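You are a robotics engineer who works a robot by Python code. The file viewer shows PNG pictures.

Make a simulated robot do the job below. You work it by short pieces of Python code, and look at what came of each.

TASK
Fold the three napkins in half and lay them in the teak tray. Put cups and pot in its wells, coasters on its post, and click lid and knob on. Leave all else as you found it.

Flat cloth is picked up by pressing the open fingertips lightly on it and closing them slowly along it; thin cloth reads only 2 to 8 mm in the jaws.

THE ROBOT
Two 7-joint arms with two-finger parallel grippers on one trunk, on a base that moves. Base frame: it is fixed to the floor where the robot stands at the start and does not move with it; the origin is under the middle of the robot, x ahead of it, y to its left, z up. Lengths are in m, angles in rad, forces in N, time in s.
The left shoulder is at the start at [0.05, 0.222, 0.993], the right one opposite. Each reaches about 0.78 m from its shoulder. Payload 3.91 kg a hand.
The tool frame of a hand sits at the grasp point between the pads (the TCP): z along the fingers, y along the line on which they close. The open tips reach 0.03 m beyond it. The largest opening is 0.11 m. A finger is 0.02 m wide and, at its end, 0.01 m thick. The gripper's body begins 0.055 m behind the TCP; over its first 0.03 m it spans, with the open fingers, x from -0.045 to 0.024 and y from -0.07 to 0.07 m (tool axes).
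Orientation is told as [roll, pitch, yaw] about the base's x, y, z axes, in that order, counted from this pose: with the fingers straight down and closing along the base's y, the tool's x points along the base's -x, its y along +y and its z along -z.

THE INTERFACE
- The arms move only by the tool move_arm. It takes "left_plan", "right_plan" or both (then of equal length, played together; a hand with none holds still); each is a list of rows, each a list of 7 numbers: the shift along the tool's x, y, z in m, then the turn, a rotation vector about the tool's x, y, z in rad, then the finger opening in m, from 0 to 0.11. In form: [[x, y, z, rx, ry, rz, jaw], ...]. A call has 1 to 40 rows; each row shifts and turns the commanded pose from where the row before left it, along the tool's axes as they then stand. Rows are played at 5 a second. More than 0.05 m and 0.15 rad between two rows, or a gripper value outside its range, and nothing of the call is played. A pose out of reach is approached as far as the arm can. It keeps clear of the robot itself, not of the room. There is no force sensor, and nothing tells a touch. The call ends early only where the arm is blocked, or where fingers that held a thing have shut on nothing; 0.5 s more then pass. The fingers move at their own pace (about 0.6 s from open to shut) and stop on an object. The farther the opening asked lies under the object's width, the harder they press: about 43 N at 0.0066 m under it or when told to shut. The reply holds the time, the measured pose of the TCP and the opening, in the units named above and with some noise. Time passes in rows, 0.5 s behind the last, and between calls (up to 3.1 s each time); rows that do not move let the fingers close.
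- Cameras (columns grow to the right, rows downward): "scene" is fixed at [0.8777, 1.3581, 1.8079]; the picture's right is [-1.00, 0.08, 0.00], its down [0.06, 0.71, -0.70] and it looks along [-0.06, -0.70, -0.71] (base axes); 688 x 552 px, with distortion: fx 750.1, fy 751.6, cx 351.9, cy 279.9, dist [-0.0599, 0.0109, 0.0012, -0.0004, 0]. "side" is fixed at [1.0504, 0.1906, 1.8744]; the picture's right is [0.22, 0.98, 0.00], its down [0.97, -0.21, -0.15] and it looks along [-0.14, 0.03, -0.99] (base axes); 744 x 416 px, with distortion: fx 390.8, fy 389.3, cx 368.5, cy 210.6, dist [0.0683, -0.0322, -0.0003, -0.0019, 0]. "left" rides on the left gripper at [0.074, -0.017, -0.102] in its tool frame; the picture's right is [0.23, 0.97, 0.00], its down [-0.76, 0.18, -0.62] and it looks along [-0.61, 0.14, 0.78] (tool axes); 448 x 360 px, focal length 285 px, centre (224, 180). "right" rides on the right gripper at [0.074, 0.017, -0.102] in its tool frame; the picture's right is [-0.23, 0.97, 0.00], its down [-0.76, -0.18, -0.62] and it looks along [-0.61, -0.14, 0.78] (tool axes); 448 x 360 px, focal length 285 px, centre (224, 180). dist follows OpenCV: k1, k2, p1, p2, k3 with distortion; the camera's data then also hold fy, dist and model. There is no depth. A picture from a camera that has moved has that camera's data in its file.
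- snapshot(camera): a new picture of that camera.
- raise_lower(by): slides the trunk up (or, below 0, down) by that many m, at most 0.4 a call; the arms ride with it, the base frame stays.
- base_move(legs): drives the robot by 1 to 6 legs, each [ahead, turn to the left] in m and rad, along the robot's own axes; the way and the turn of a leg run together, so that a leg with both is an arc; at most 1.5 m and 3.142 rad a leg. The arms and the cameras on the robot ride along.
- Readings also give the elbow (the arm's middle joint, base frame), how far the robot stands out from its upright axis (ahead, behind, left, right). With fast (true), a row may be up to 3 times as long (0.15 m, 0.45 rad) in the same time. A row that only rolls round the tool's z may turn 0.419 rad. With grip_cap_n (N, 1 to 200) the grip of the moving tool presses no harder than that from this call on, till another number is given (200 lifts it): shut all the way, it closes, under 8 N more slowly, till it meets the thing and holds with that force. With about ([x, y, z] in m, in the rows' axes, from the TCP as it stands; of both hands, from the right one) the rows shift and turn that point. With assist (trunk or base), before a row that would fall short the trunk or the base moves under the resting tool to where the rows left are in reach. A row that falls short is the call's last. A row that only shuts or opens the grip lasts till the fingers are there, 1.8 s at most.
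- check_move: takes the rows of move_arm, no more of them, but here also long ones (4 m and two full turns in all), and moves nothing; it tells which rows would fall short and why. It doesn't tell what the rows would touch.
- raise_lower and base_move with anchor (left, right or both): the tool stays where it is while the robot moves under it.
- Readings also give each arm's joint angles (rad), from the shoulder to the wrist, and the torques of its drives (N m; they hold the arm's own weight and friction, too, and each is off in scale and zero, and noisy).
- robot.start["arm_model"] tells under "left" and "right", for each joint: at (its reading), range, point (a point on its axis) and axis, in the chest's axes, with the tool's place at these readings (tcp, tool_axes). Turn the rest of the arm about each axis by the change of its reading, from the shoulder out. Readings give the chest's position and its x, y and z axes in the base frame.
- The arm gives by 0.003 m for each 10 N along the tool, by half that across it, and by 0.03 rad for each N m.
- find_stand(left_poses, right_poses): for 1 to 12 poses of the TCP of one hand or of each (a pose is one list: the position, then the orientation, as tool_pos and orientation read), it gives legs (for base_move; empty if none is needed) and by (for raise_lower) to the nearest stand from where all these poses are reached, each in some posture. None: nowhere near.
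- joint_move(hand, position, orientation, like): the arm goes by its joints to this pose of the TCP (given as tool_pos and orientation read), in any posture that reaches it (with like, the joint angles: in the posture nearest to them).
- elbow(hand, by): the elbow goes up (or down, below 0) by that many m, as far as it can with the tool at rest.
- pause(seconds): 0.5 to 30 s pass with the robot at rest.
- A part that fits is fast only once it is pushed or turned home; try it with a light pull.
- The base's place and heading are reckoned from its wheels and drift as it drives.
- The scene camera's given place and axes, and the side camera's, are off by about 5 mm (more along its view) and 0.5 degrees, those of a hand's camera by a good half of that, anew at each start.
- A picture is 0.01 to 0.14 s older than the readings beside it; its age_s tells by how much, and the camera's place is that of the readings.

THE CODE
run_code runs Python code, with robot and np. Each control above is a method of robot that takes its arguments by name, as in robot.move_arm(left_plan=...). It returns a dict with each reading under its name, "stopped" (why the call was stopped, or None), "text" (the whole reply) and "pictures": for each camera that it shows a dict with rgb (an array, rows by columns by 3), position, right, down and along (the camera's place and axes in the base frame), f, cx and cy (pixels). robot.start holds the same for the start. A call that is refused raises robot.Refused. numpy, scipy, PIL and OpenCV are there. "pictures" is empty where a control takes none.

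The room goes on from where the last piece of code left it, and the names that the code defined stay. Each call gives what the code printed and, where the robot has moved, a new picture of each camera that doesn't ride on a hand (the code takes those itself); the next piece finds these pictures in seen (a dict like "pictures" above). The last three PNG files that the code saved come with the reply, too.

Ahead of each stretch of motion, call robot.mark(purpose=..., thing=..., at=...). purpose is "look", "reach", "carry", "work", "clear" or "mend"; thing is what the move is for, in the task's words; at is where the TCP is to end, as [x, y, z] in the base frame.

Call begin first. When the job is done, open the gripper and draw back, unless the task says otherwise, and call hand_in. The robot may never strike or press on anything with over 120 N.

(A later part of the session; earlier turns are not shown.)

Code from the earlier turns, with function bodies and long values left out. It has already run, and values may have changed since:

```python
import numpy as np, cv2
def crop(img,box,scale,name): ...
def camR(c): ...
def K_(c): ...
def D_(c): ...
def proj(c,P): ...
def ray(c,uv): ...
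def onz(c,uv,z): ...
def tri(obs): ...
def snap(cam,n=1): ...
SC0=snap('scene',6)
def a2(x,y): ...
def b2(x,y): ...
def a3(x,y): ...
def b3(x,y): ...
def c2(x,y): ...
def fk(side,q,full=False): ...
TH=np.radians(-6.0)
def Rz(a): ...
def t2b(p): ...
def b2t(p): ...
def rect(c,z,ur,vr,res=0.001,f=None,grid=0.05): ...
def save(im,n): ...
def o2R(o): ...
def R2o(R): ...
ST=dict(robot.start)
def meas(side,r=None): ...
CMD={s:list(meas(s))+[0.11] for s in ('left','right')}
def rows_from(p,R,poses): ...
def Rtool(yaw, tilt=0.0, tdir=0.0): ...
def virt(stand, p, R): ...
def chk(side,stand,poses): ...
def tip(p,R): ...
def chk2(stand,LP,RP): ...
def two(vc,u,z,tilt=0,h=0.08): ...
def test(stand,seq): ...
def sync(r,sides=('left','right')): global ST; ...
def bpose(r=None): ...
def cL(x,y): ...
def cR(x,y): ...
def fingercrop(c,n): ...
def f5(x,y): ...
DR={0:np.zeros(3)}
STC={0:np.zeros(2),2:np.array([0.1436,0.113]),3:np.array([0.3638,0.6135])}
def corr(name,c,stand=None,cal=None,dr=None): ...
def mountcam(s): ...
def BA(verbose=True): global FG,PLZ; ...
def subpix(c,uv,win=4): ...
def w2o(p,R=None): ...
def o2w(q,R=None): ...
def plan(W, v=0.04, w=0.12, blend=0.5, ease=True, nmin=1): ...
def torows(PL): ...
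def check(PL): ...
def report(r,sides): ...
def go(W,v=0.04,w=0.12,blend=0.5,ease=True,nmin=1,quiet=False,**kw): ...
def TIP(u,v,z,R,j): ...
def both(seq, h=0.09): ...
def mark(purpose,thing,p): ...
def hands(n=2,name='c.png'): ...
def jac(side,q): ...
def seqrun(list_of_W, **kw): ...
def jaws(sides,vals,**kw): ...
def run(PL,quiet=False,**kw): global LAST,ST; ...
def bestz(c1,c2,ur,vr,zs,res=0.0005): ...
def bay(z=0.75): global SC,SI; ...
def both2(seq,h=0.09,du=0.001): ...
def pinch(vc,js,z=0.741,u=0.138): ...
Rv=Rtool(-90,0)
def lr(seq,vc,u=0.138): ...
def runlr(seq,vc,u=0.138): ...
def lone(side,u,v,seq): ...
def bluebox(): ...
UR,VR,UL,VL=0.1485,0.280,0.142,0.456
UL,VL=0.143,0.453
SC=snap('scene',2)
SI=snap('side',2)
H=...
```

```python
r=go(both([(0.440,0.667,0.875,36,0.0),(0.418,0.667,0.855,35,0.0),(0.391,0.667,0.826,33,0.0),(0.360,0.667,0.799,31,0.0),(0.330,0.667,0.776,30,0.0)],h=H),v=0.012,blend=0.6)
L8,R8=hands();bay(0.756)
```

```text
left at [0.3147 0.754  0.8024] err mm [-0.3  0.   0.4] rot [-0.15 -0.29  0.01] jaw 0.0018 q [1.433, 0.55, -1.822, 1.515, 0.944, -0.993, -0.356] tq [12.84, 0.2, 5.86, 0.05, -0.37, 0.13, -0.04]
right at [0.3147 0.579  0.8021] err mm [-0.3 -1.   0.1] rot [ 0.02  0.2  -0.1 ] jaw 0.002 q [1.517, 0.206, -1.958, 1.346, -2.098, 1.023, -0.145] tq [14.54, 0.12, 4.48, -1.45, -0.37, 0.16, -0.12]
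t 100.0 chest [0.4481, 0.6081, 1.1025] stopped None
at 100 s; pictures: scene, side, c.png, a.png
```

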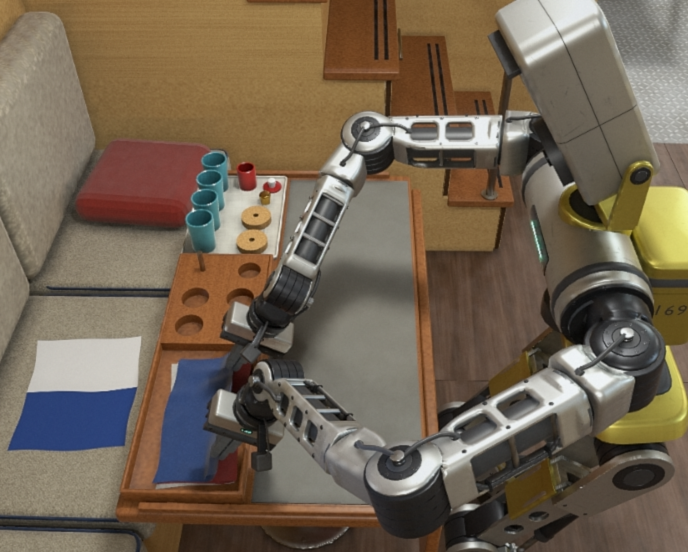

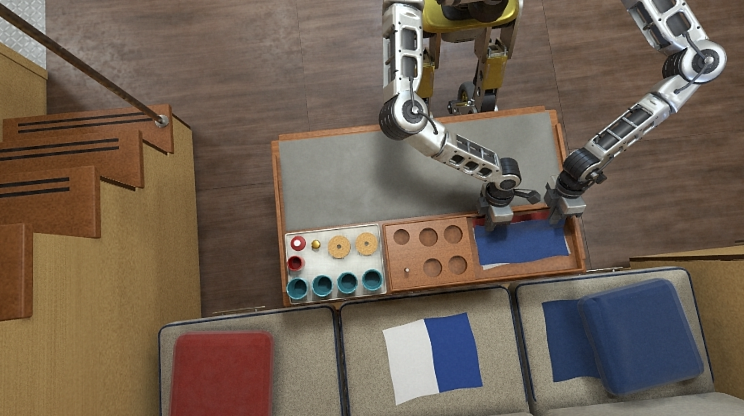

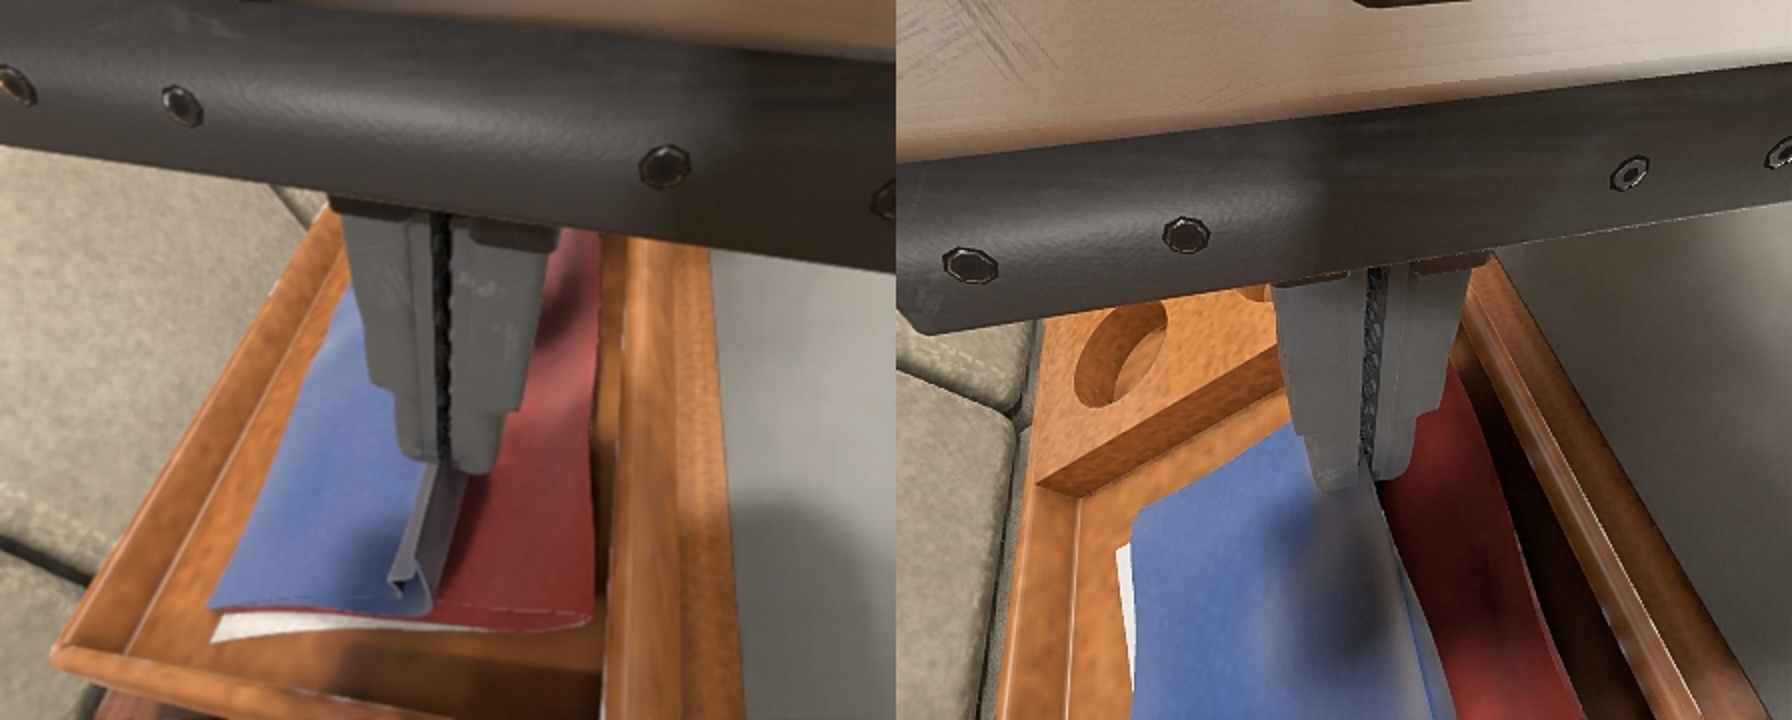

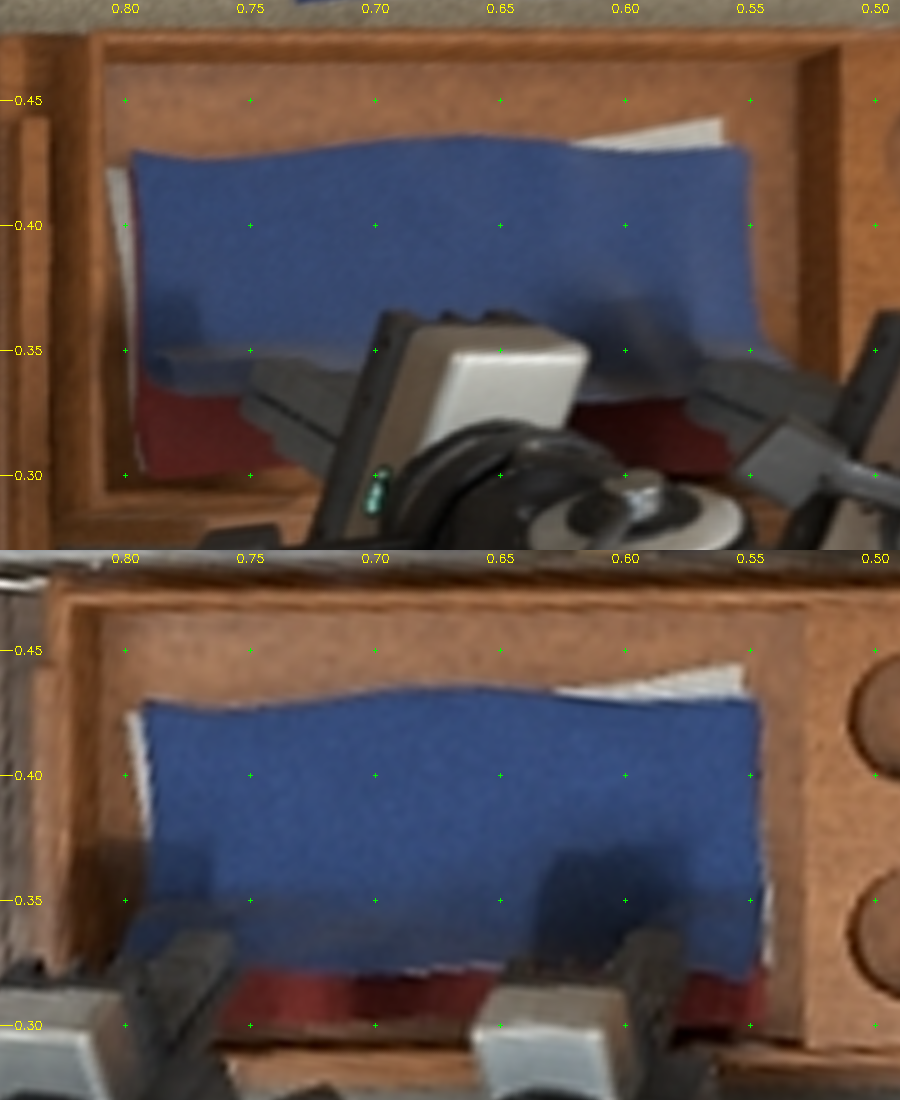

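```python
def lr2(l,r_): return {'left':[TIP(l[0],0.667+H,l[1],Rtool(-90,l[2]),l[3])],'right':[TIP(r_[0],0.667-H,r_[1],Rtool(-90,r_[2]),r_[3])]}
r=go(lr2((0.316,0.769,31,0),(0.323,0.773,31,0)),v=0.006,ease=False)
L9,R9=hands(name='b.png')
mark('clear','blue napkin',[0.26,0.57,0.86])
r=seqrun([(lr2((0.316,0.770,31,0.012),(0.323,0.774,31,0.012)),dict(ease=False)),(lr2((0.316,0.771,31,0.012),(0.323,0.775,31,0.012)),dict(ease=False)),
          (lr2((0.305,0.786,30,0.014),(0.312,0.79,30,0.014)),dict(v=0.008,ease=False)),(lr2((0.27,0.83,22,0.02),(0.29,0.82,24,0.014)),dict(v=0.03,ease=False))])
L8,R8=hands();bay(0.756)
```

```text
left at [0.2994 0.7544 0.7951] err mm [-1.1  0.4  0.4] rot [-0.26 -0.25  0.01] jaw 0.0018 q [1.44, 0.576, -1.862, 1.593, 0.881, -0.99, -0.271] tq [12.12, 0.92, 5.82, 0.16, -0.52, 0.17, 0.05]
right at [0.3066 0.5791 0.7986] err mm [-0.9 -0.9 -0.1] rot [ 0.02  0.17 -0.04] jaw 0.002 q [1.517, 0.218, -1.969, 1.395, -2.142, 1.03, -0.091] tq [14.42, 1.2, 4.14, -0.93, -0.51, 0.19, -0.03]
t 101.0 chest [0.448, 0.6081, 1.1005] stopped None
left at [0.2573 0.7539 0.8587] err mm [-1.5 -0.1  0.9] rot [-0.13 -0.16 -0.1 ] jaw 0.0198 q [1.59, 0.648, -1.81, 1.758, 1.173, -1.182, -0.365] tq [11.72, 0.13, 6.24, -0.55, -0.29, 0.05, -0.05]
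right at [0.2768 0.5788 0.848 ] err mm [-1.  -1.2  0.6] rot [-0.01 -0.12  0.01] jaw 0.015 q [1.627, 0.271, -1.906, 1.522, -1.937, 1.152, -0.162] tq [13.9, 0.67, 4.45, -1.01, -0.38, 0.13, -0.04]
t 103.0 chest [0.448, 0.608, 1.1001] stopped None
at 103 s; pictures: scene, side, b.png, c.png, a.png
```

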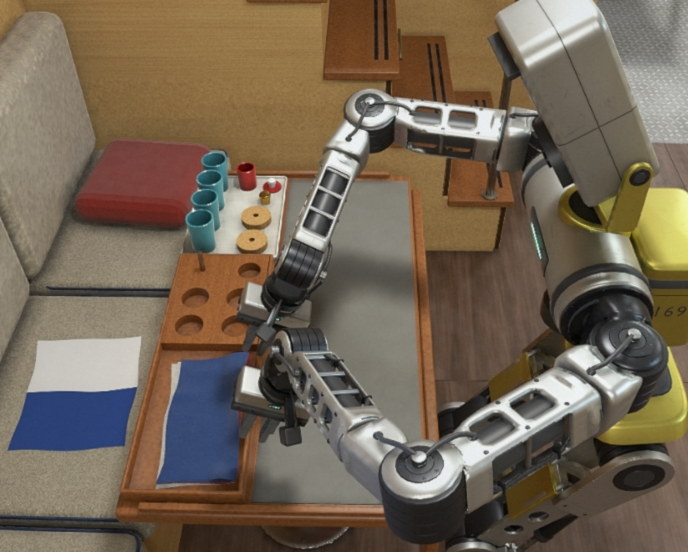

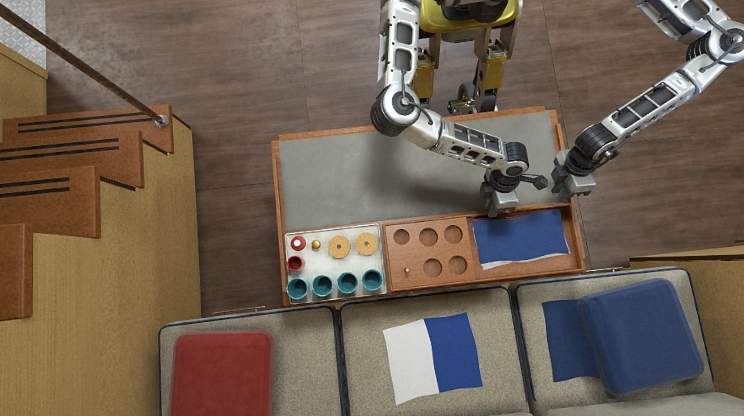

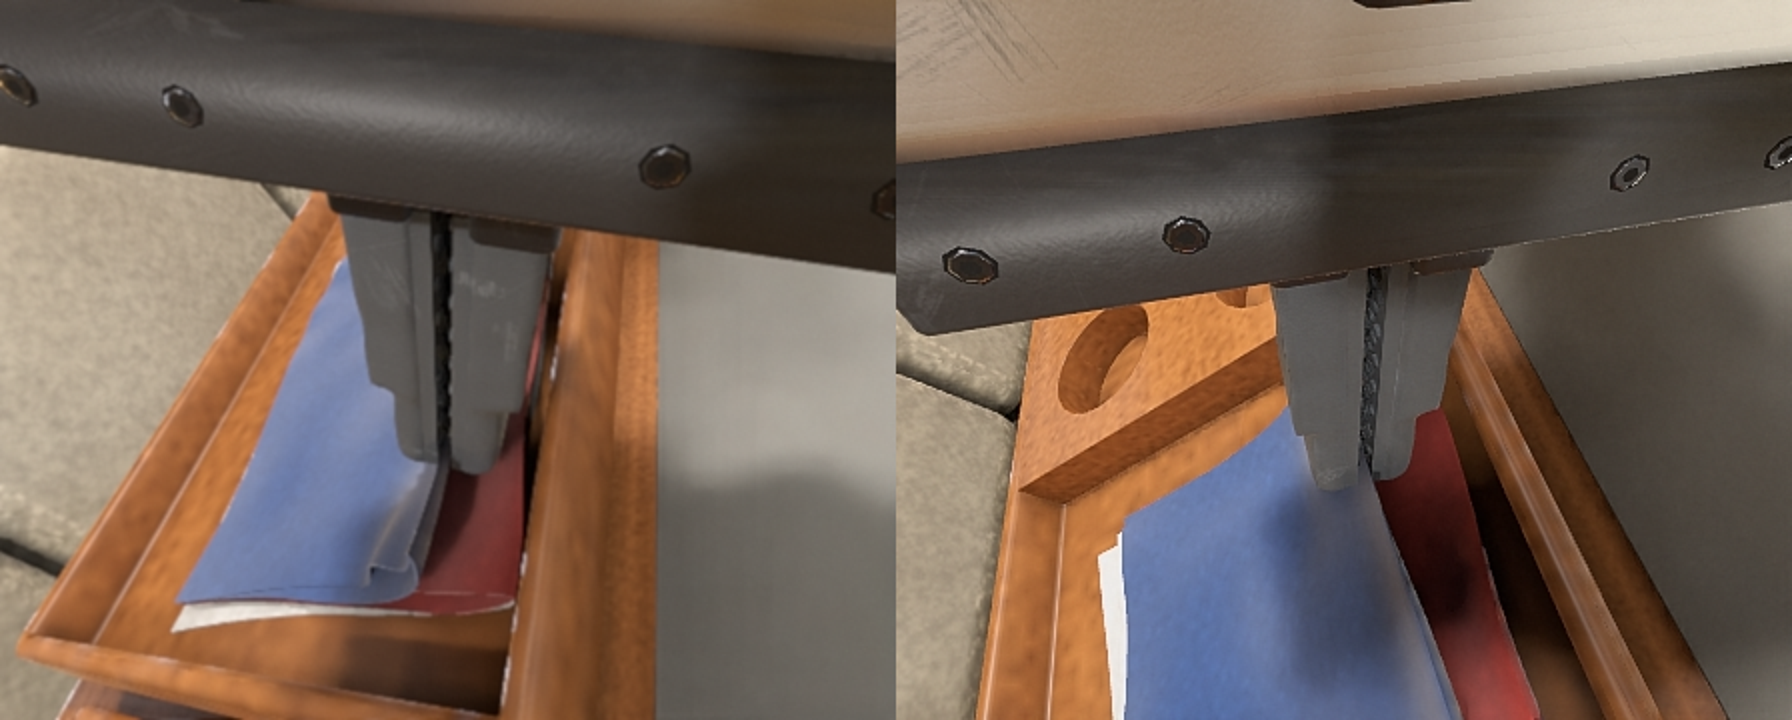

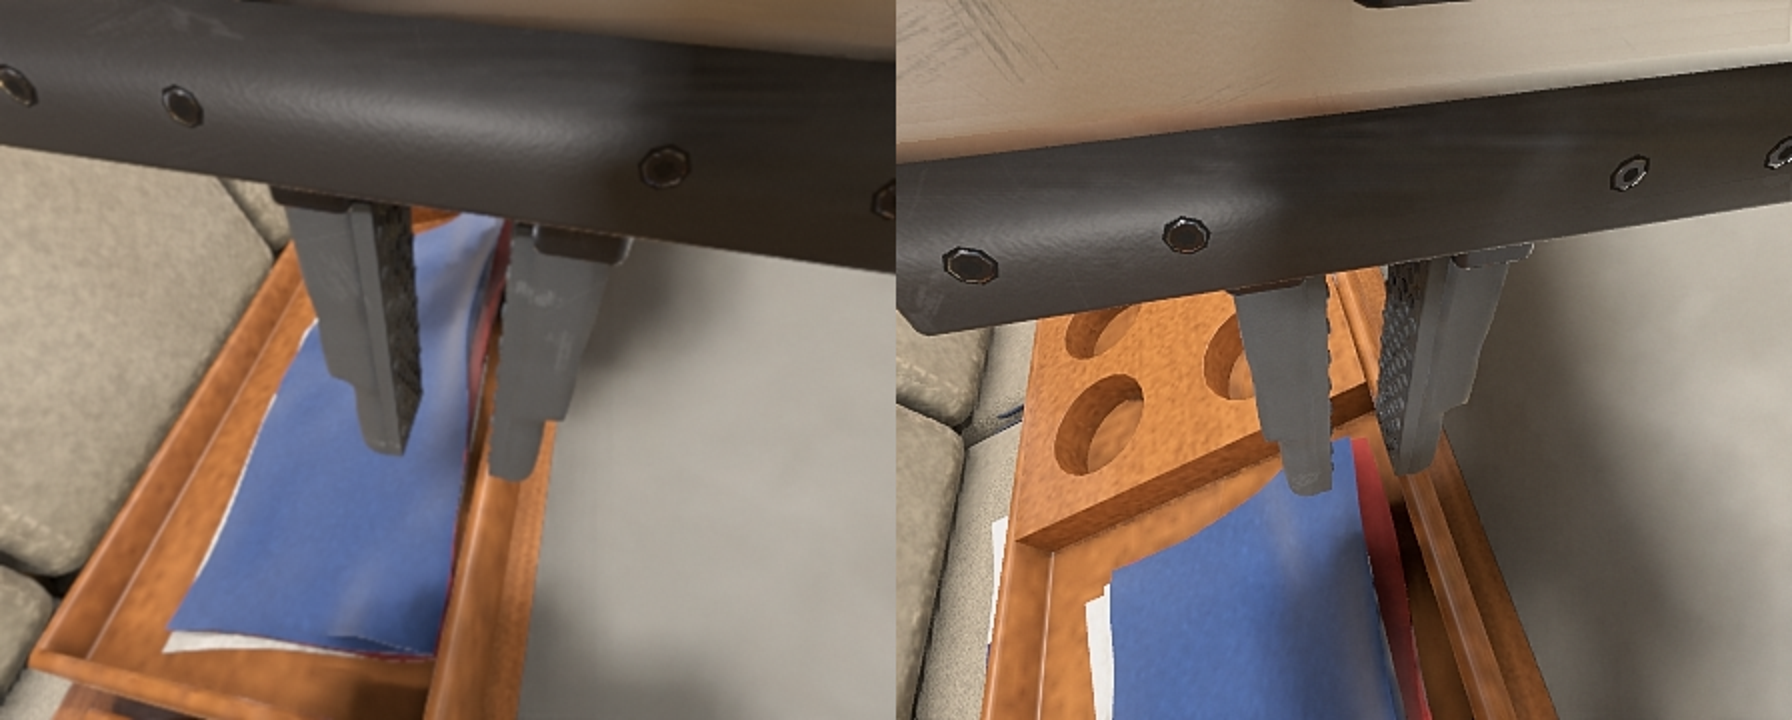

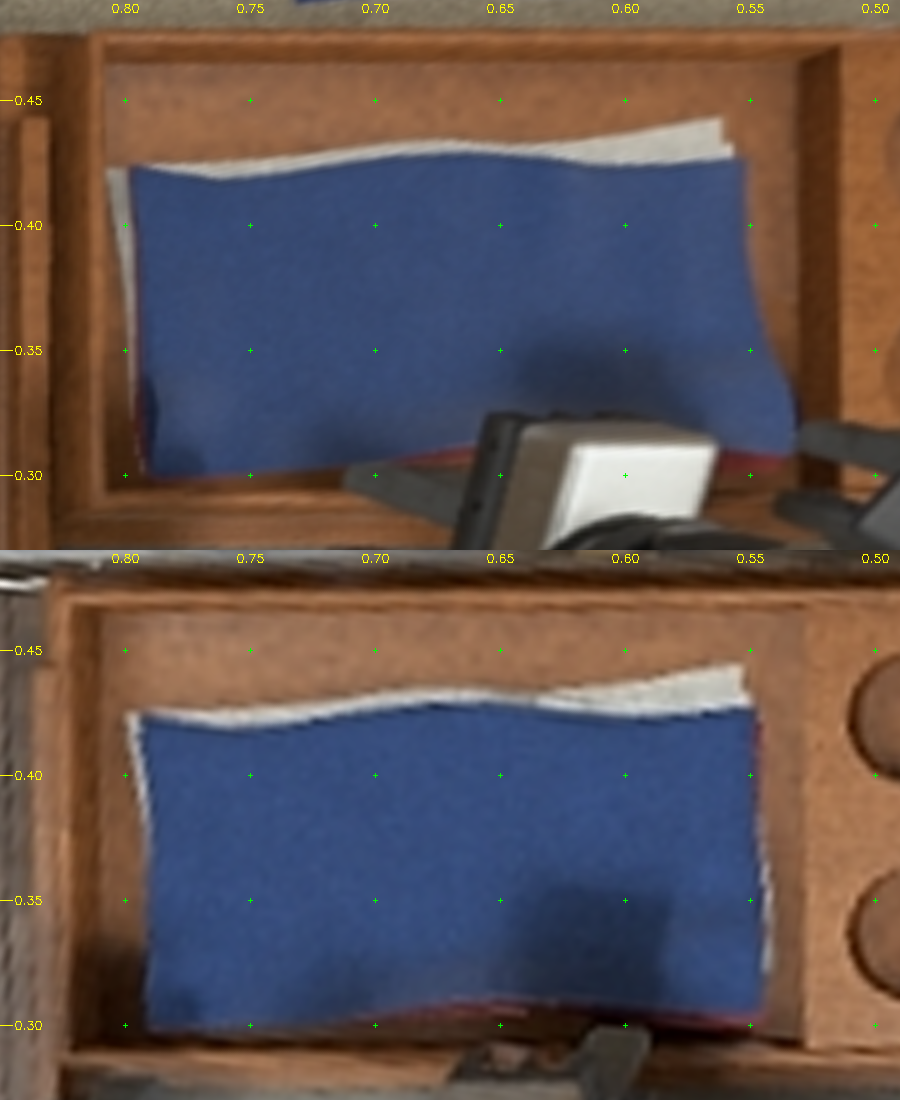

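```python
mark('work','napkins',[0.326,0.565,0.788])
R5_=Rtool(-90,5)
r=seqrun([({'right':[TIP(0.329,0.566,0.785,R5_,0.014)]},dict(v=0.03,ease=False)),({'right':[TIP(0.327,0.566,0.7585,R5_,0.014)]},dict(v=0.007,ease=False))])
L9,R9=hands(name='b.png')
mark('clear','napkins',[0.30,0.54,0.88])
r=go({'right':[TIP(0.327,0.566,0.79,R5_,0.014),TIP(0.30,0.55,0.85,R5_,0.04)]},v=0.03)
L8,R8=hands();bay(0.756)
```

```text
right at [0.3238 0.565  0.788 ] err mm [-0.6 -1.  -0.4] rot [ 0.01  0.07 -0.16] jaw 0.0119 q [1.433, 0.07, -1.812, 0.82, -1.564, 1.234, -0.773] tq [15.82, 0.87, 3.06, -0.72, -0.09, 0.08, -0.05]
t 105.0 chest [0.4481, 0.608, 1.1003] stopped None
right at [0.2958 0.5491 0.8797] err mm [-1.5 -0.9 -0.2] rot [ 0.09 -0.23 -0.04] jaw 0.0398 q [1.62, 0.255, -1.768, 1.192, -1.532, 1.363, -0.614] tq [15.31, 0.5, 4.3, -1.31, 0.0, 0.18, -0.08]
t 106.5 chest [0.4481, 0.6081, 1.1003] stopped None
at 106 s; pictures: scene, side, b.png, c.png, a.png
```

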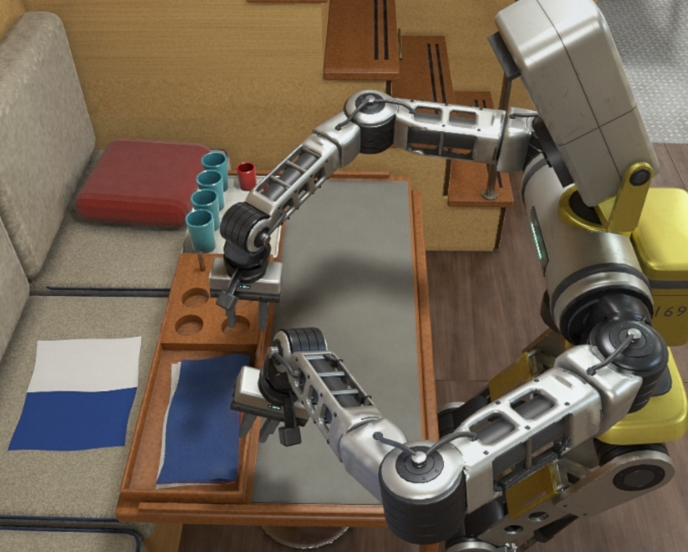

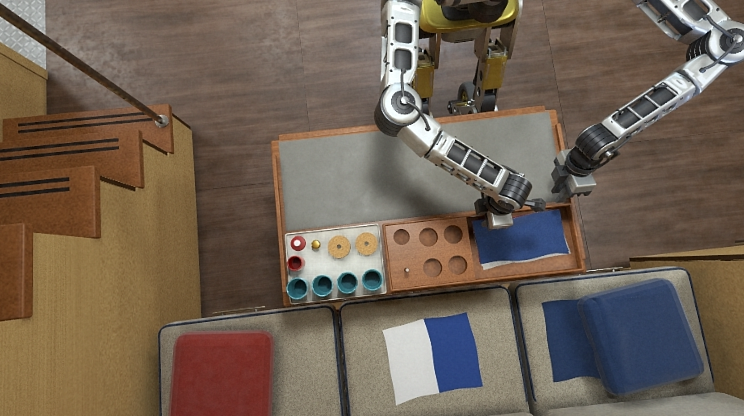

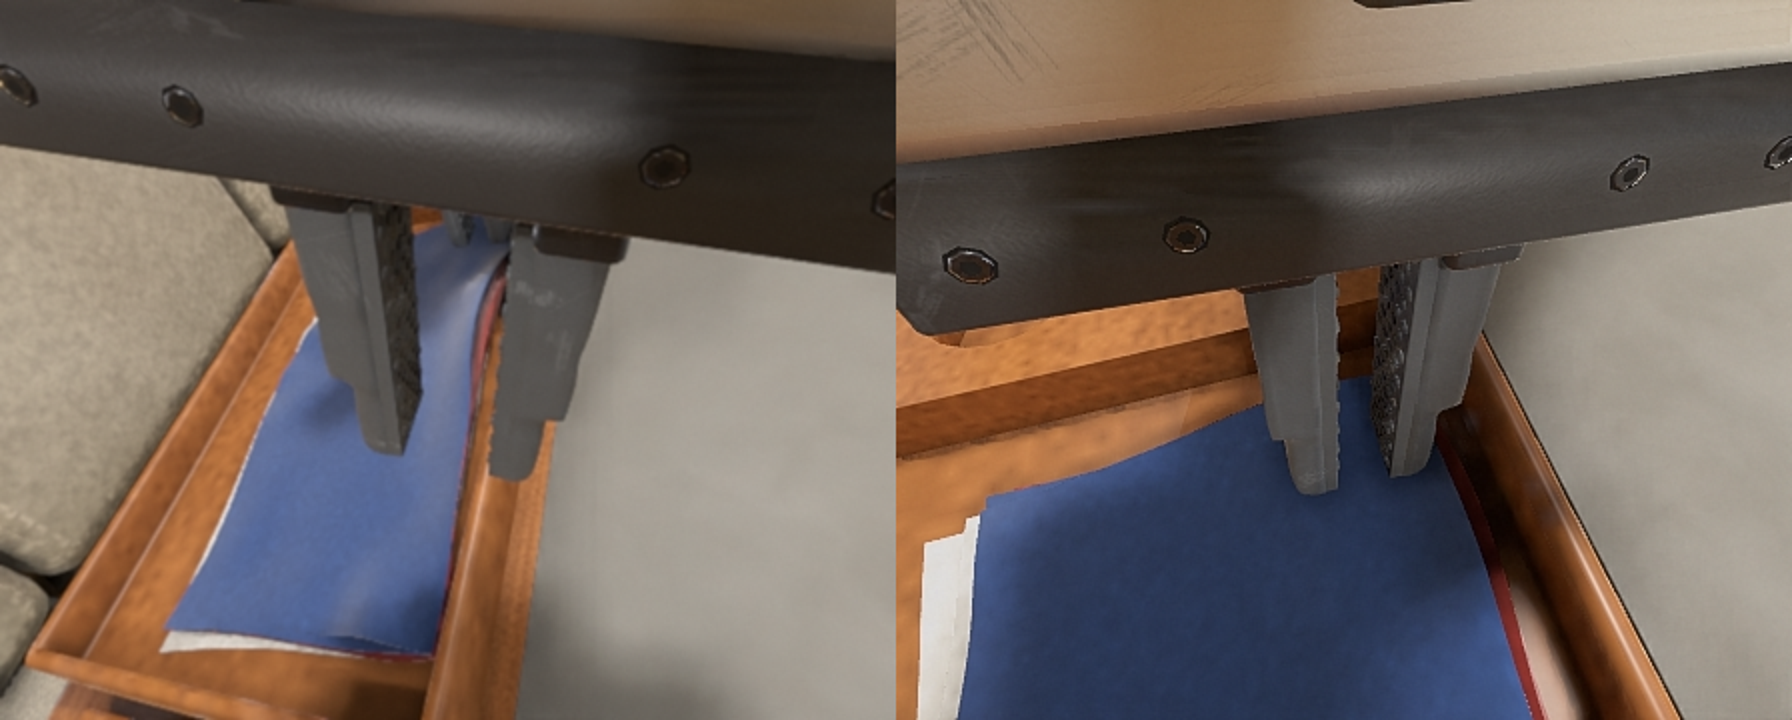

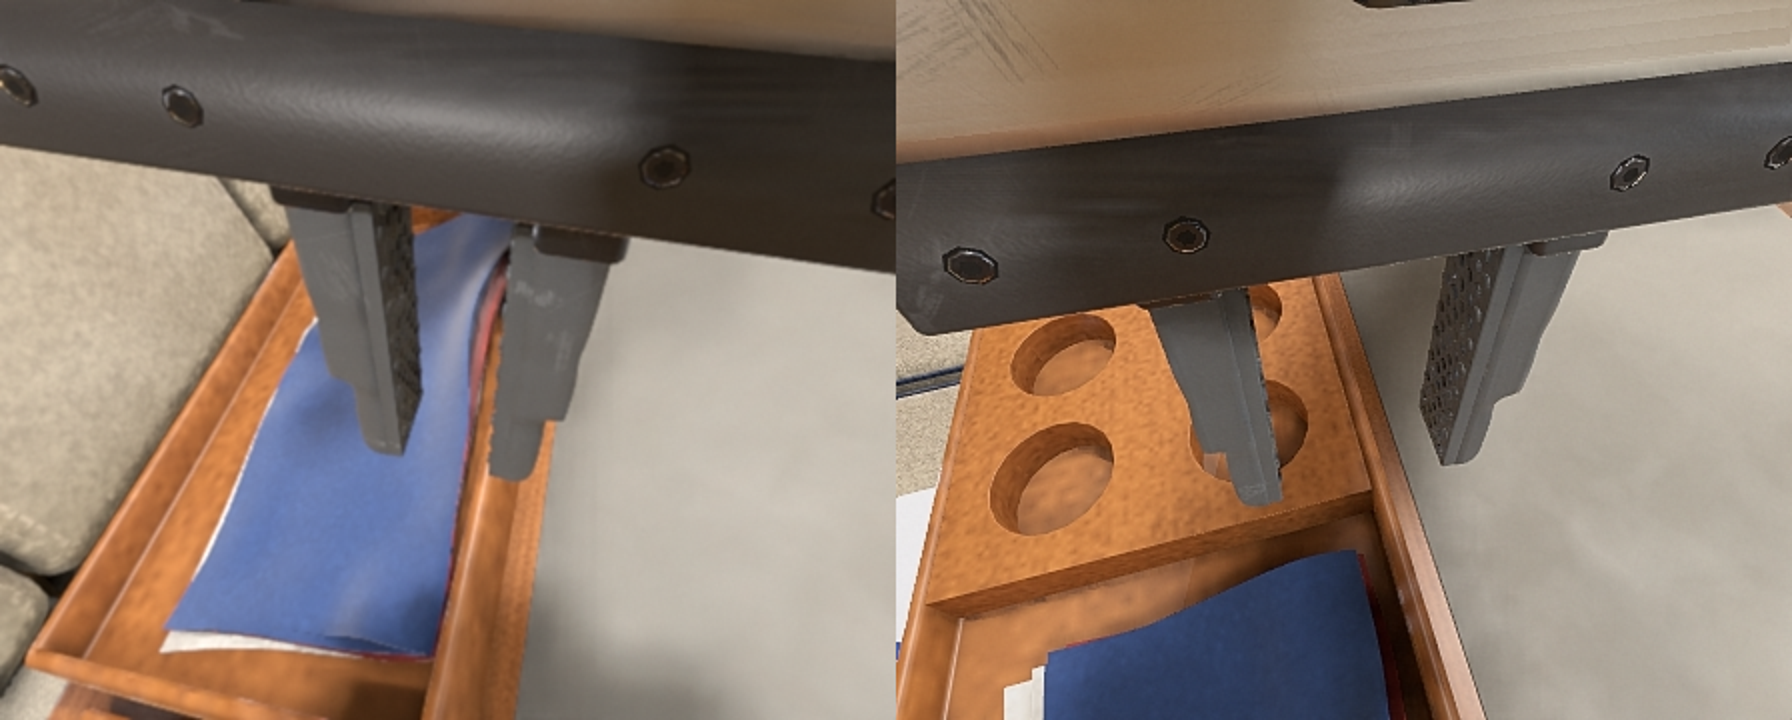

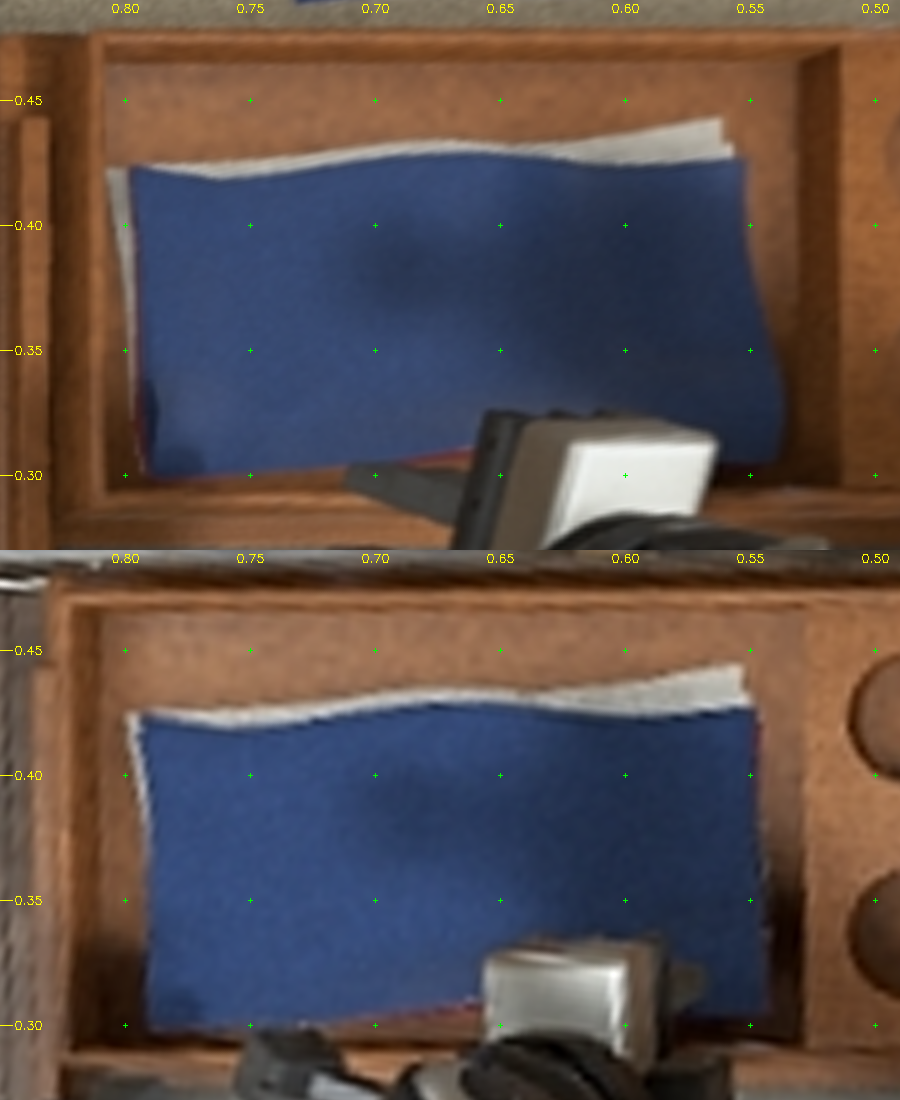

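```python
def chest(r=None):
    r=r or ST
    p=np.array(r['chest position']);ax=np.array(r['chest axes'][0]);return p,np.arctan2(ax[1],ax[0])
cp,chh=chest();print('true origin',o2w(cp),np.degrees(chh+DR[4][2]-TH))
def virt2(stand,p,R):
    u,v,h=stand;M=Rz(chh)@Rz(-np.radians(h))
    return M@(np.array(p,float)-[u,v,0])+np.r_[cp[:2],0],M@R
def chk3(stand,poses):
    p,R,_=CMD['right'];out=[]
    rows=rows_from(p,R,[virt2(stand,a,b)+(0.05,) for a,b in poses])
    try: return robot.check_move(right_plan=rows)['text'][:400]
    except robot.Refused as e: return 'REF '+str(e)
seqp=[([0.434,0.241,0.92],Rv),([0.434,0.241,0.81],Rv),([0.422,0.411,0.9],Rv),([0.422,0.411,0.81],Rv),([0.434,0.043,0.9],Rv),([0.434,0.043,0.81],Rv),([0.422,0.482,0.91],Rv),([0.422,0.482,0.81],Rv),([0.311,0.043,0.78],Rv),([0.334,0.16,0.78],Rv),([0.419,0.337,0.80],Rv)]
for st in [(-0.295,0.338,60),(-0.295,0.30,70),(-0.28,0.30,70),(-0.295,0.26,80),(-0.295,0.22,90),(-0.27,0.26,80)]:
    print(st,chk3(st,seqp))
crop(SC0['rgb'],(225,155,295,260),12,'a.png')
```

```text
true origin [-0.25316757  0.60226492  1.1003    ] 1.0761933167919462
(-0.295, 0.338, 60) every row is in reach
(-0.295, 0.3, 70) every row is in reach
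(-0.28, 0.3, 70) every row is in reach
(-0.295, 0.26, 80) every row is in reach
(-0.295, 0.22, 90) every row is in reach
(-0.27, 0.26, 80) every row is in reach
at 106 s; pictures: scene, side, a.png
```

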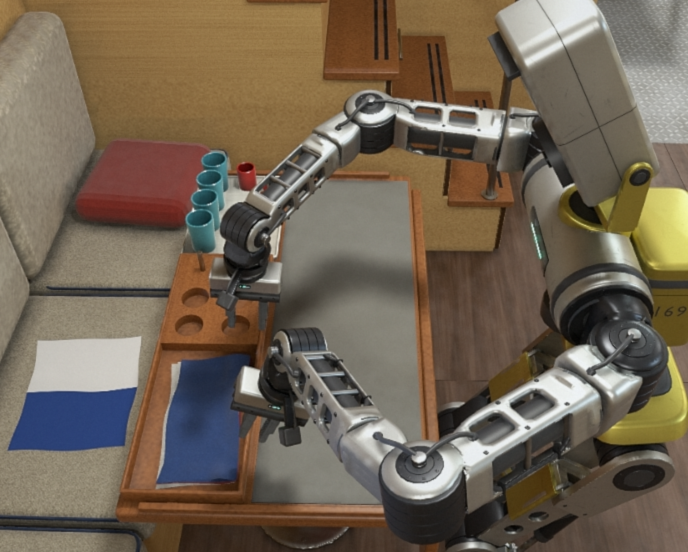

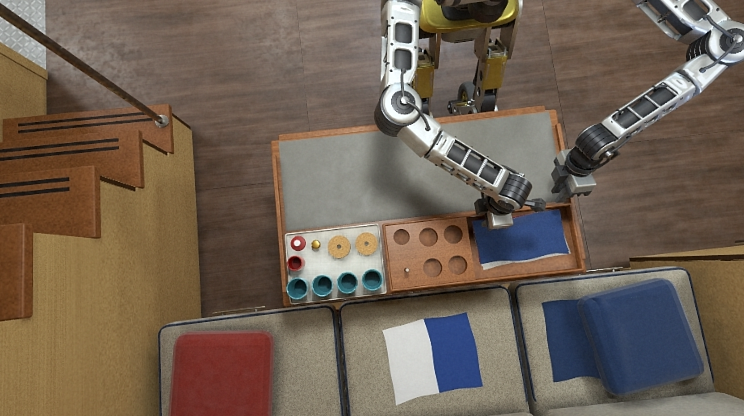

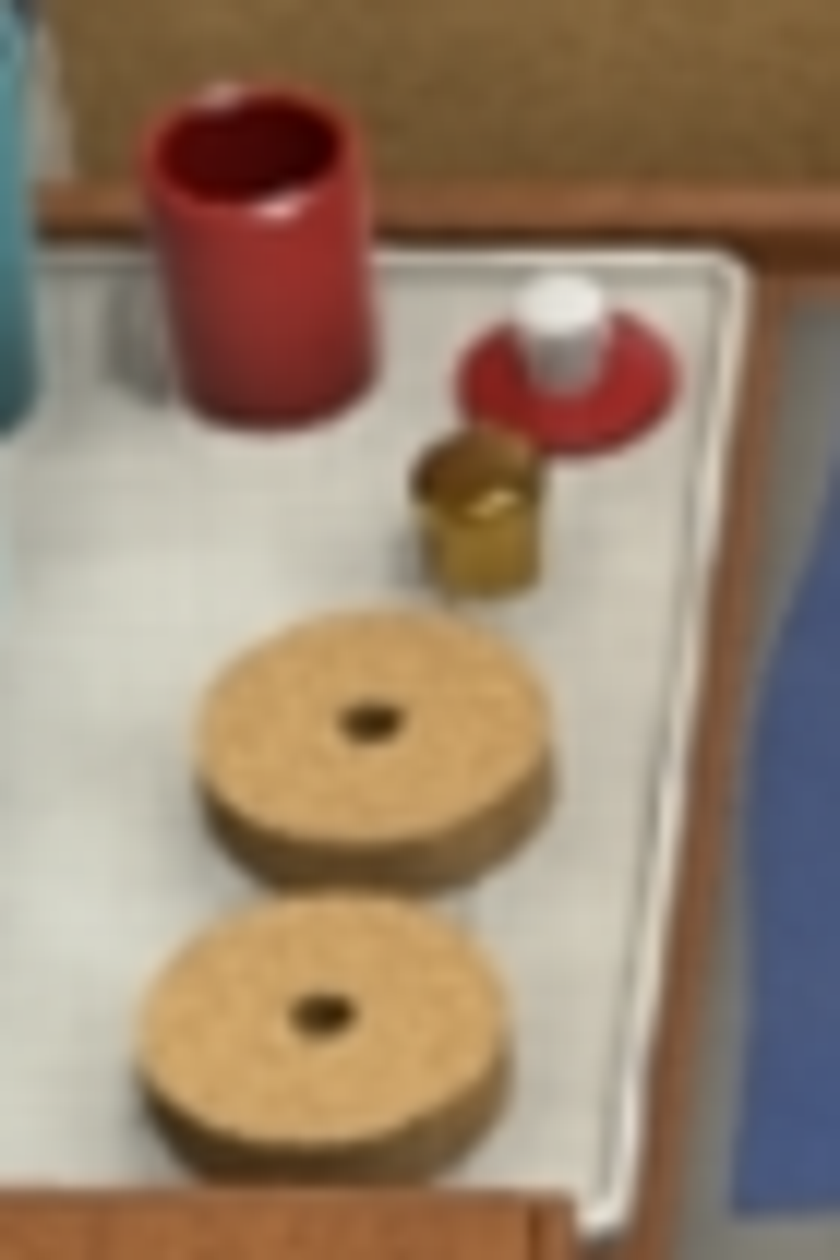

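```python
RW4=snap('right',3)
mark('reach','cups',[0.296,0.549,0.88])
d=np.radians
r=robot.base_move(legs=[[-0.055,float(d(45))],[0.0,float(d(53))],[-0.35,float(d(-13))]],anchor='right');sync(r);print(r['text'])
STC[5]=np.array(r['chest position'][:2])
# carry the drift of the last stand over as first guess
def carry(a,b):
    dd=DR[a];q=Rz(dd[2])[:2,:2]@(STC[b]-STC[a])+STC[a]+dd[:2];DR[b]=np.r_[q-STC[b],dd[2]]
carry(4,5);STAND=5
cp,chh=chest();print('origin',o2w(cp),np.degrees(chh+DR[5][2]-TH))
L8,RW5=hands(3)
```

```text
time: 111.0
left_tool_pos: [0.9439, 0.7769, 0.8585]
left_orientation: [0.387, -0.002, -1.539]
left_gripper_width: 0.0198
left_joint angles: [1.581, 0.67, -1.805, 1.77, 1.162, -1.185, -0.361]
left_joint torques: [11.54, -0.72, 5.92, -0.04, -0.35, 0.13, 0.03]
left_elbow: [0.718, 1.011, 1.099]
right_tool_pos: [0.9882, 0.4999, 0.8794]
right_orientation: [0.089, 0.004, -1.67]
right_gripper_width: 0.0398
right_joint angles: [1.644, 0.429, -1.805, 1.306, -1.527, 1.342, -0.562]
right_joint torques: [15.09, 1.23, 4.5, -1.02, -0.08, 0.1, -0.11]
right_elbow: [0.778, 0.292, 1.117]
trunk travel left (down, up): [-0.343, 0.139]
robot x, y, heading: [0.4378, 0.6078, 0.046]
stands out: [0.6, 0.29, 0.46, 0.4]
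chest position: [0.4378, 0.6082, 1.1012]
chest axes: [[0.9993, 0.0367, 0.0], [-0.0367, 0.9993, 0.0], [0.0, 0.0, 1.0]]
stopped in leg 1: the robot was blocked; the commanded pose is now the measured one
origin [-0.26340833  0.60115731  1.1012    ] 8.8324855630728
at 111 s; pictures: scene, side, c.png
```

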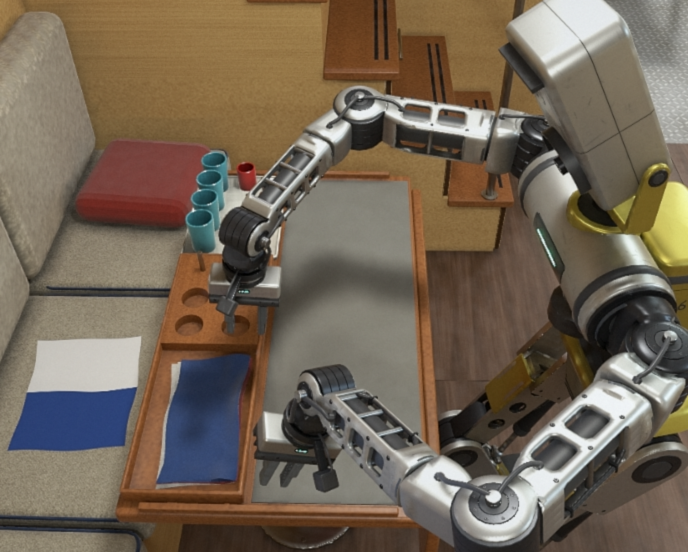

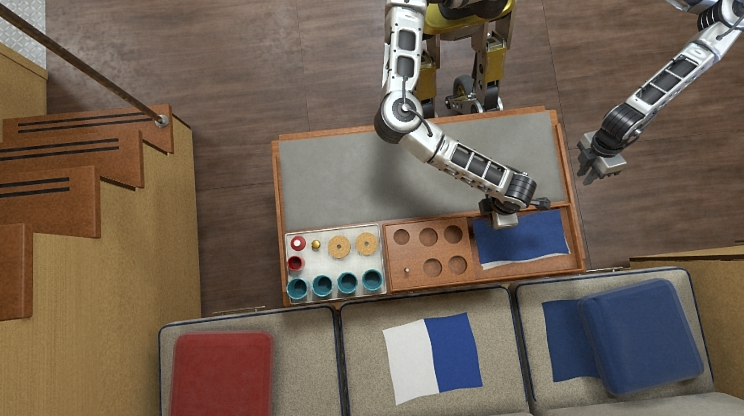

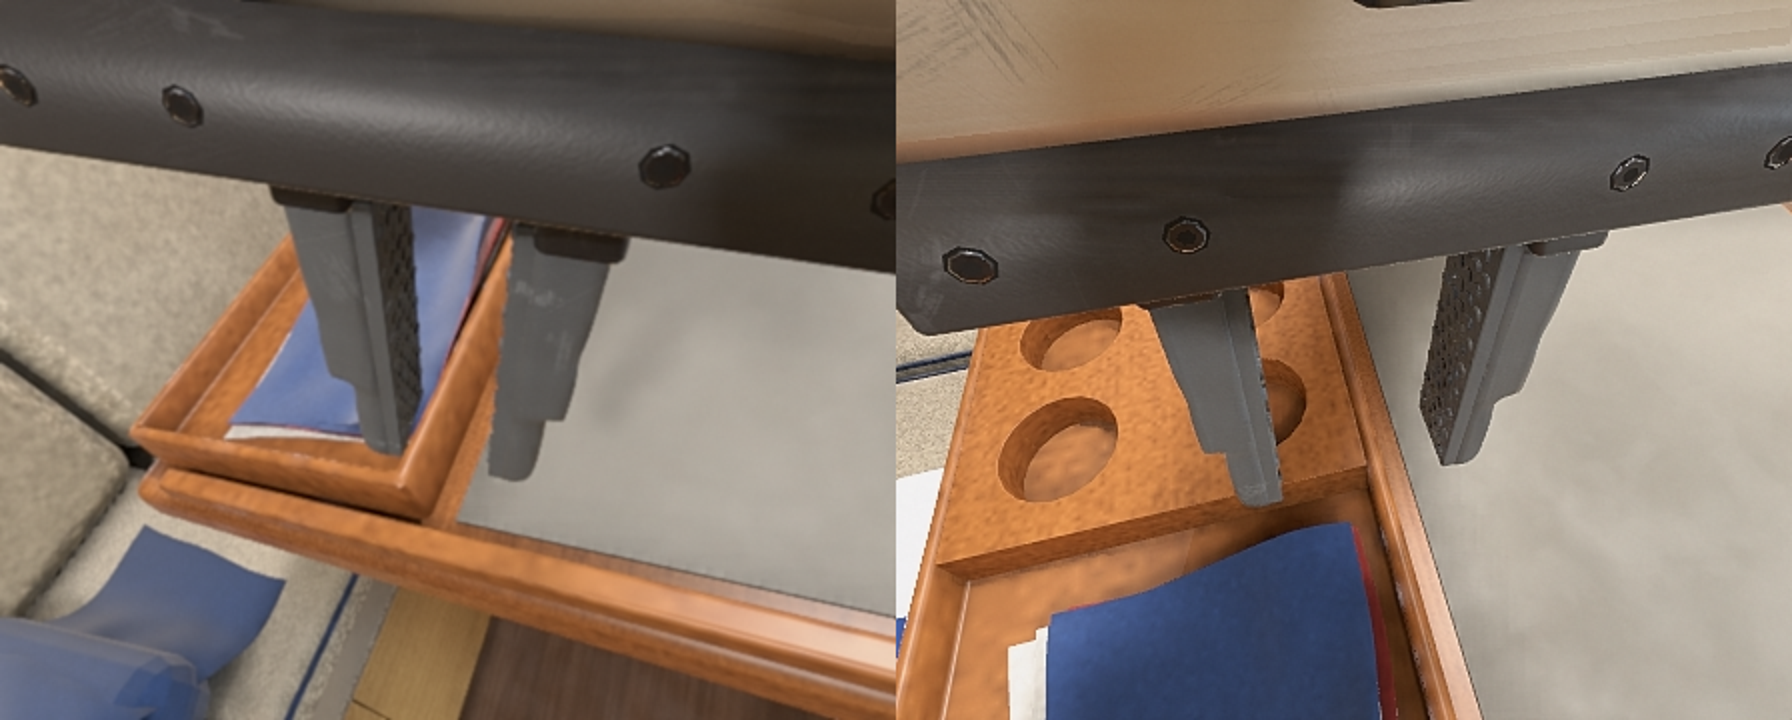

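```python
SC=snap('scene',4);SI=snap('side',3)
a=SC0['rgb'][360:552,400:560];b=SC['rgb'][360:552,400:560]
save(cv2.resize(np.hstack([a,b]),None,fx=5,fy=5,interpolation=cv2.INTER_CUBIC),'a.png')
df=np.abs(SC['rgb'].astype(int)-SC0['rgb'].astype(int)).sum(2);save(cv2.resize(np.clip(df*3,0,255).astype(np.uint8),None,fx=2,fy=2),'b.png')
sc=corr('scene',SC0)
for z in (0.42,0.44,0.46): print(b2t(onz(sc,[(439,430)],z)[0]).round(3))
print(b2t(onz(sc,[(440,520),(437,552)],0.70)).round(3))
```

```text
[-0.065  0.47   0.42 ]
[-0.063  0.483  0.44 ]
[-0.06   0.496  0.46 ]
[[-0.022  0.823  0.7  ]
 [-0.015  0.876  0.7  ]]
at 111 s; pictures: a.png, b.png
```

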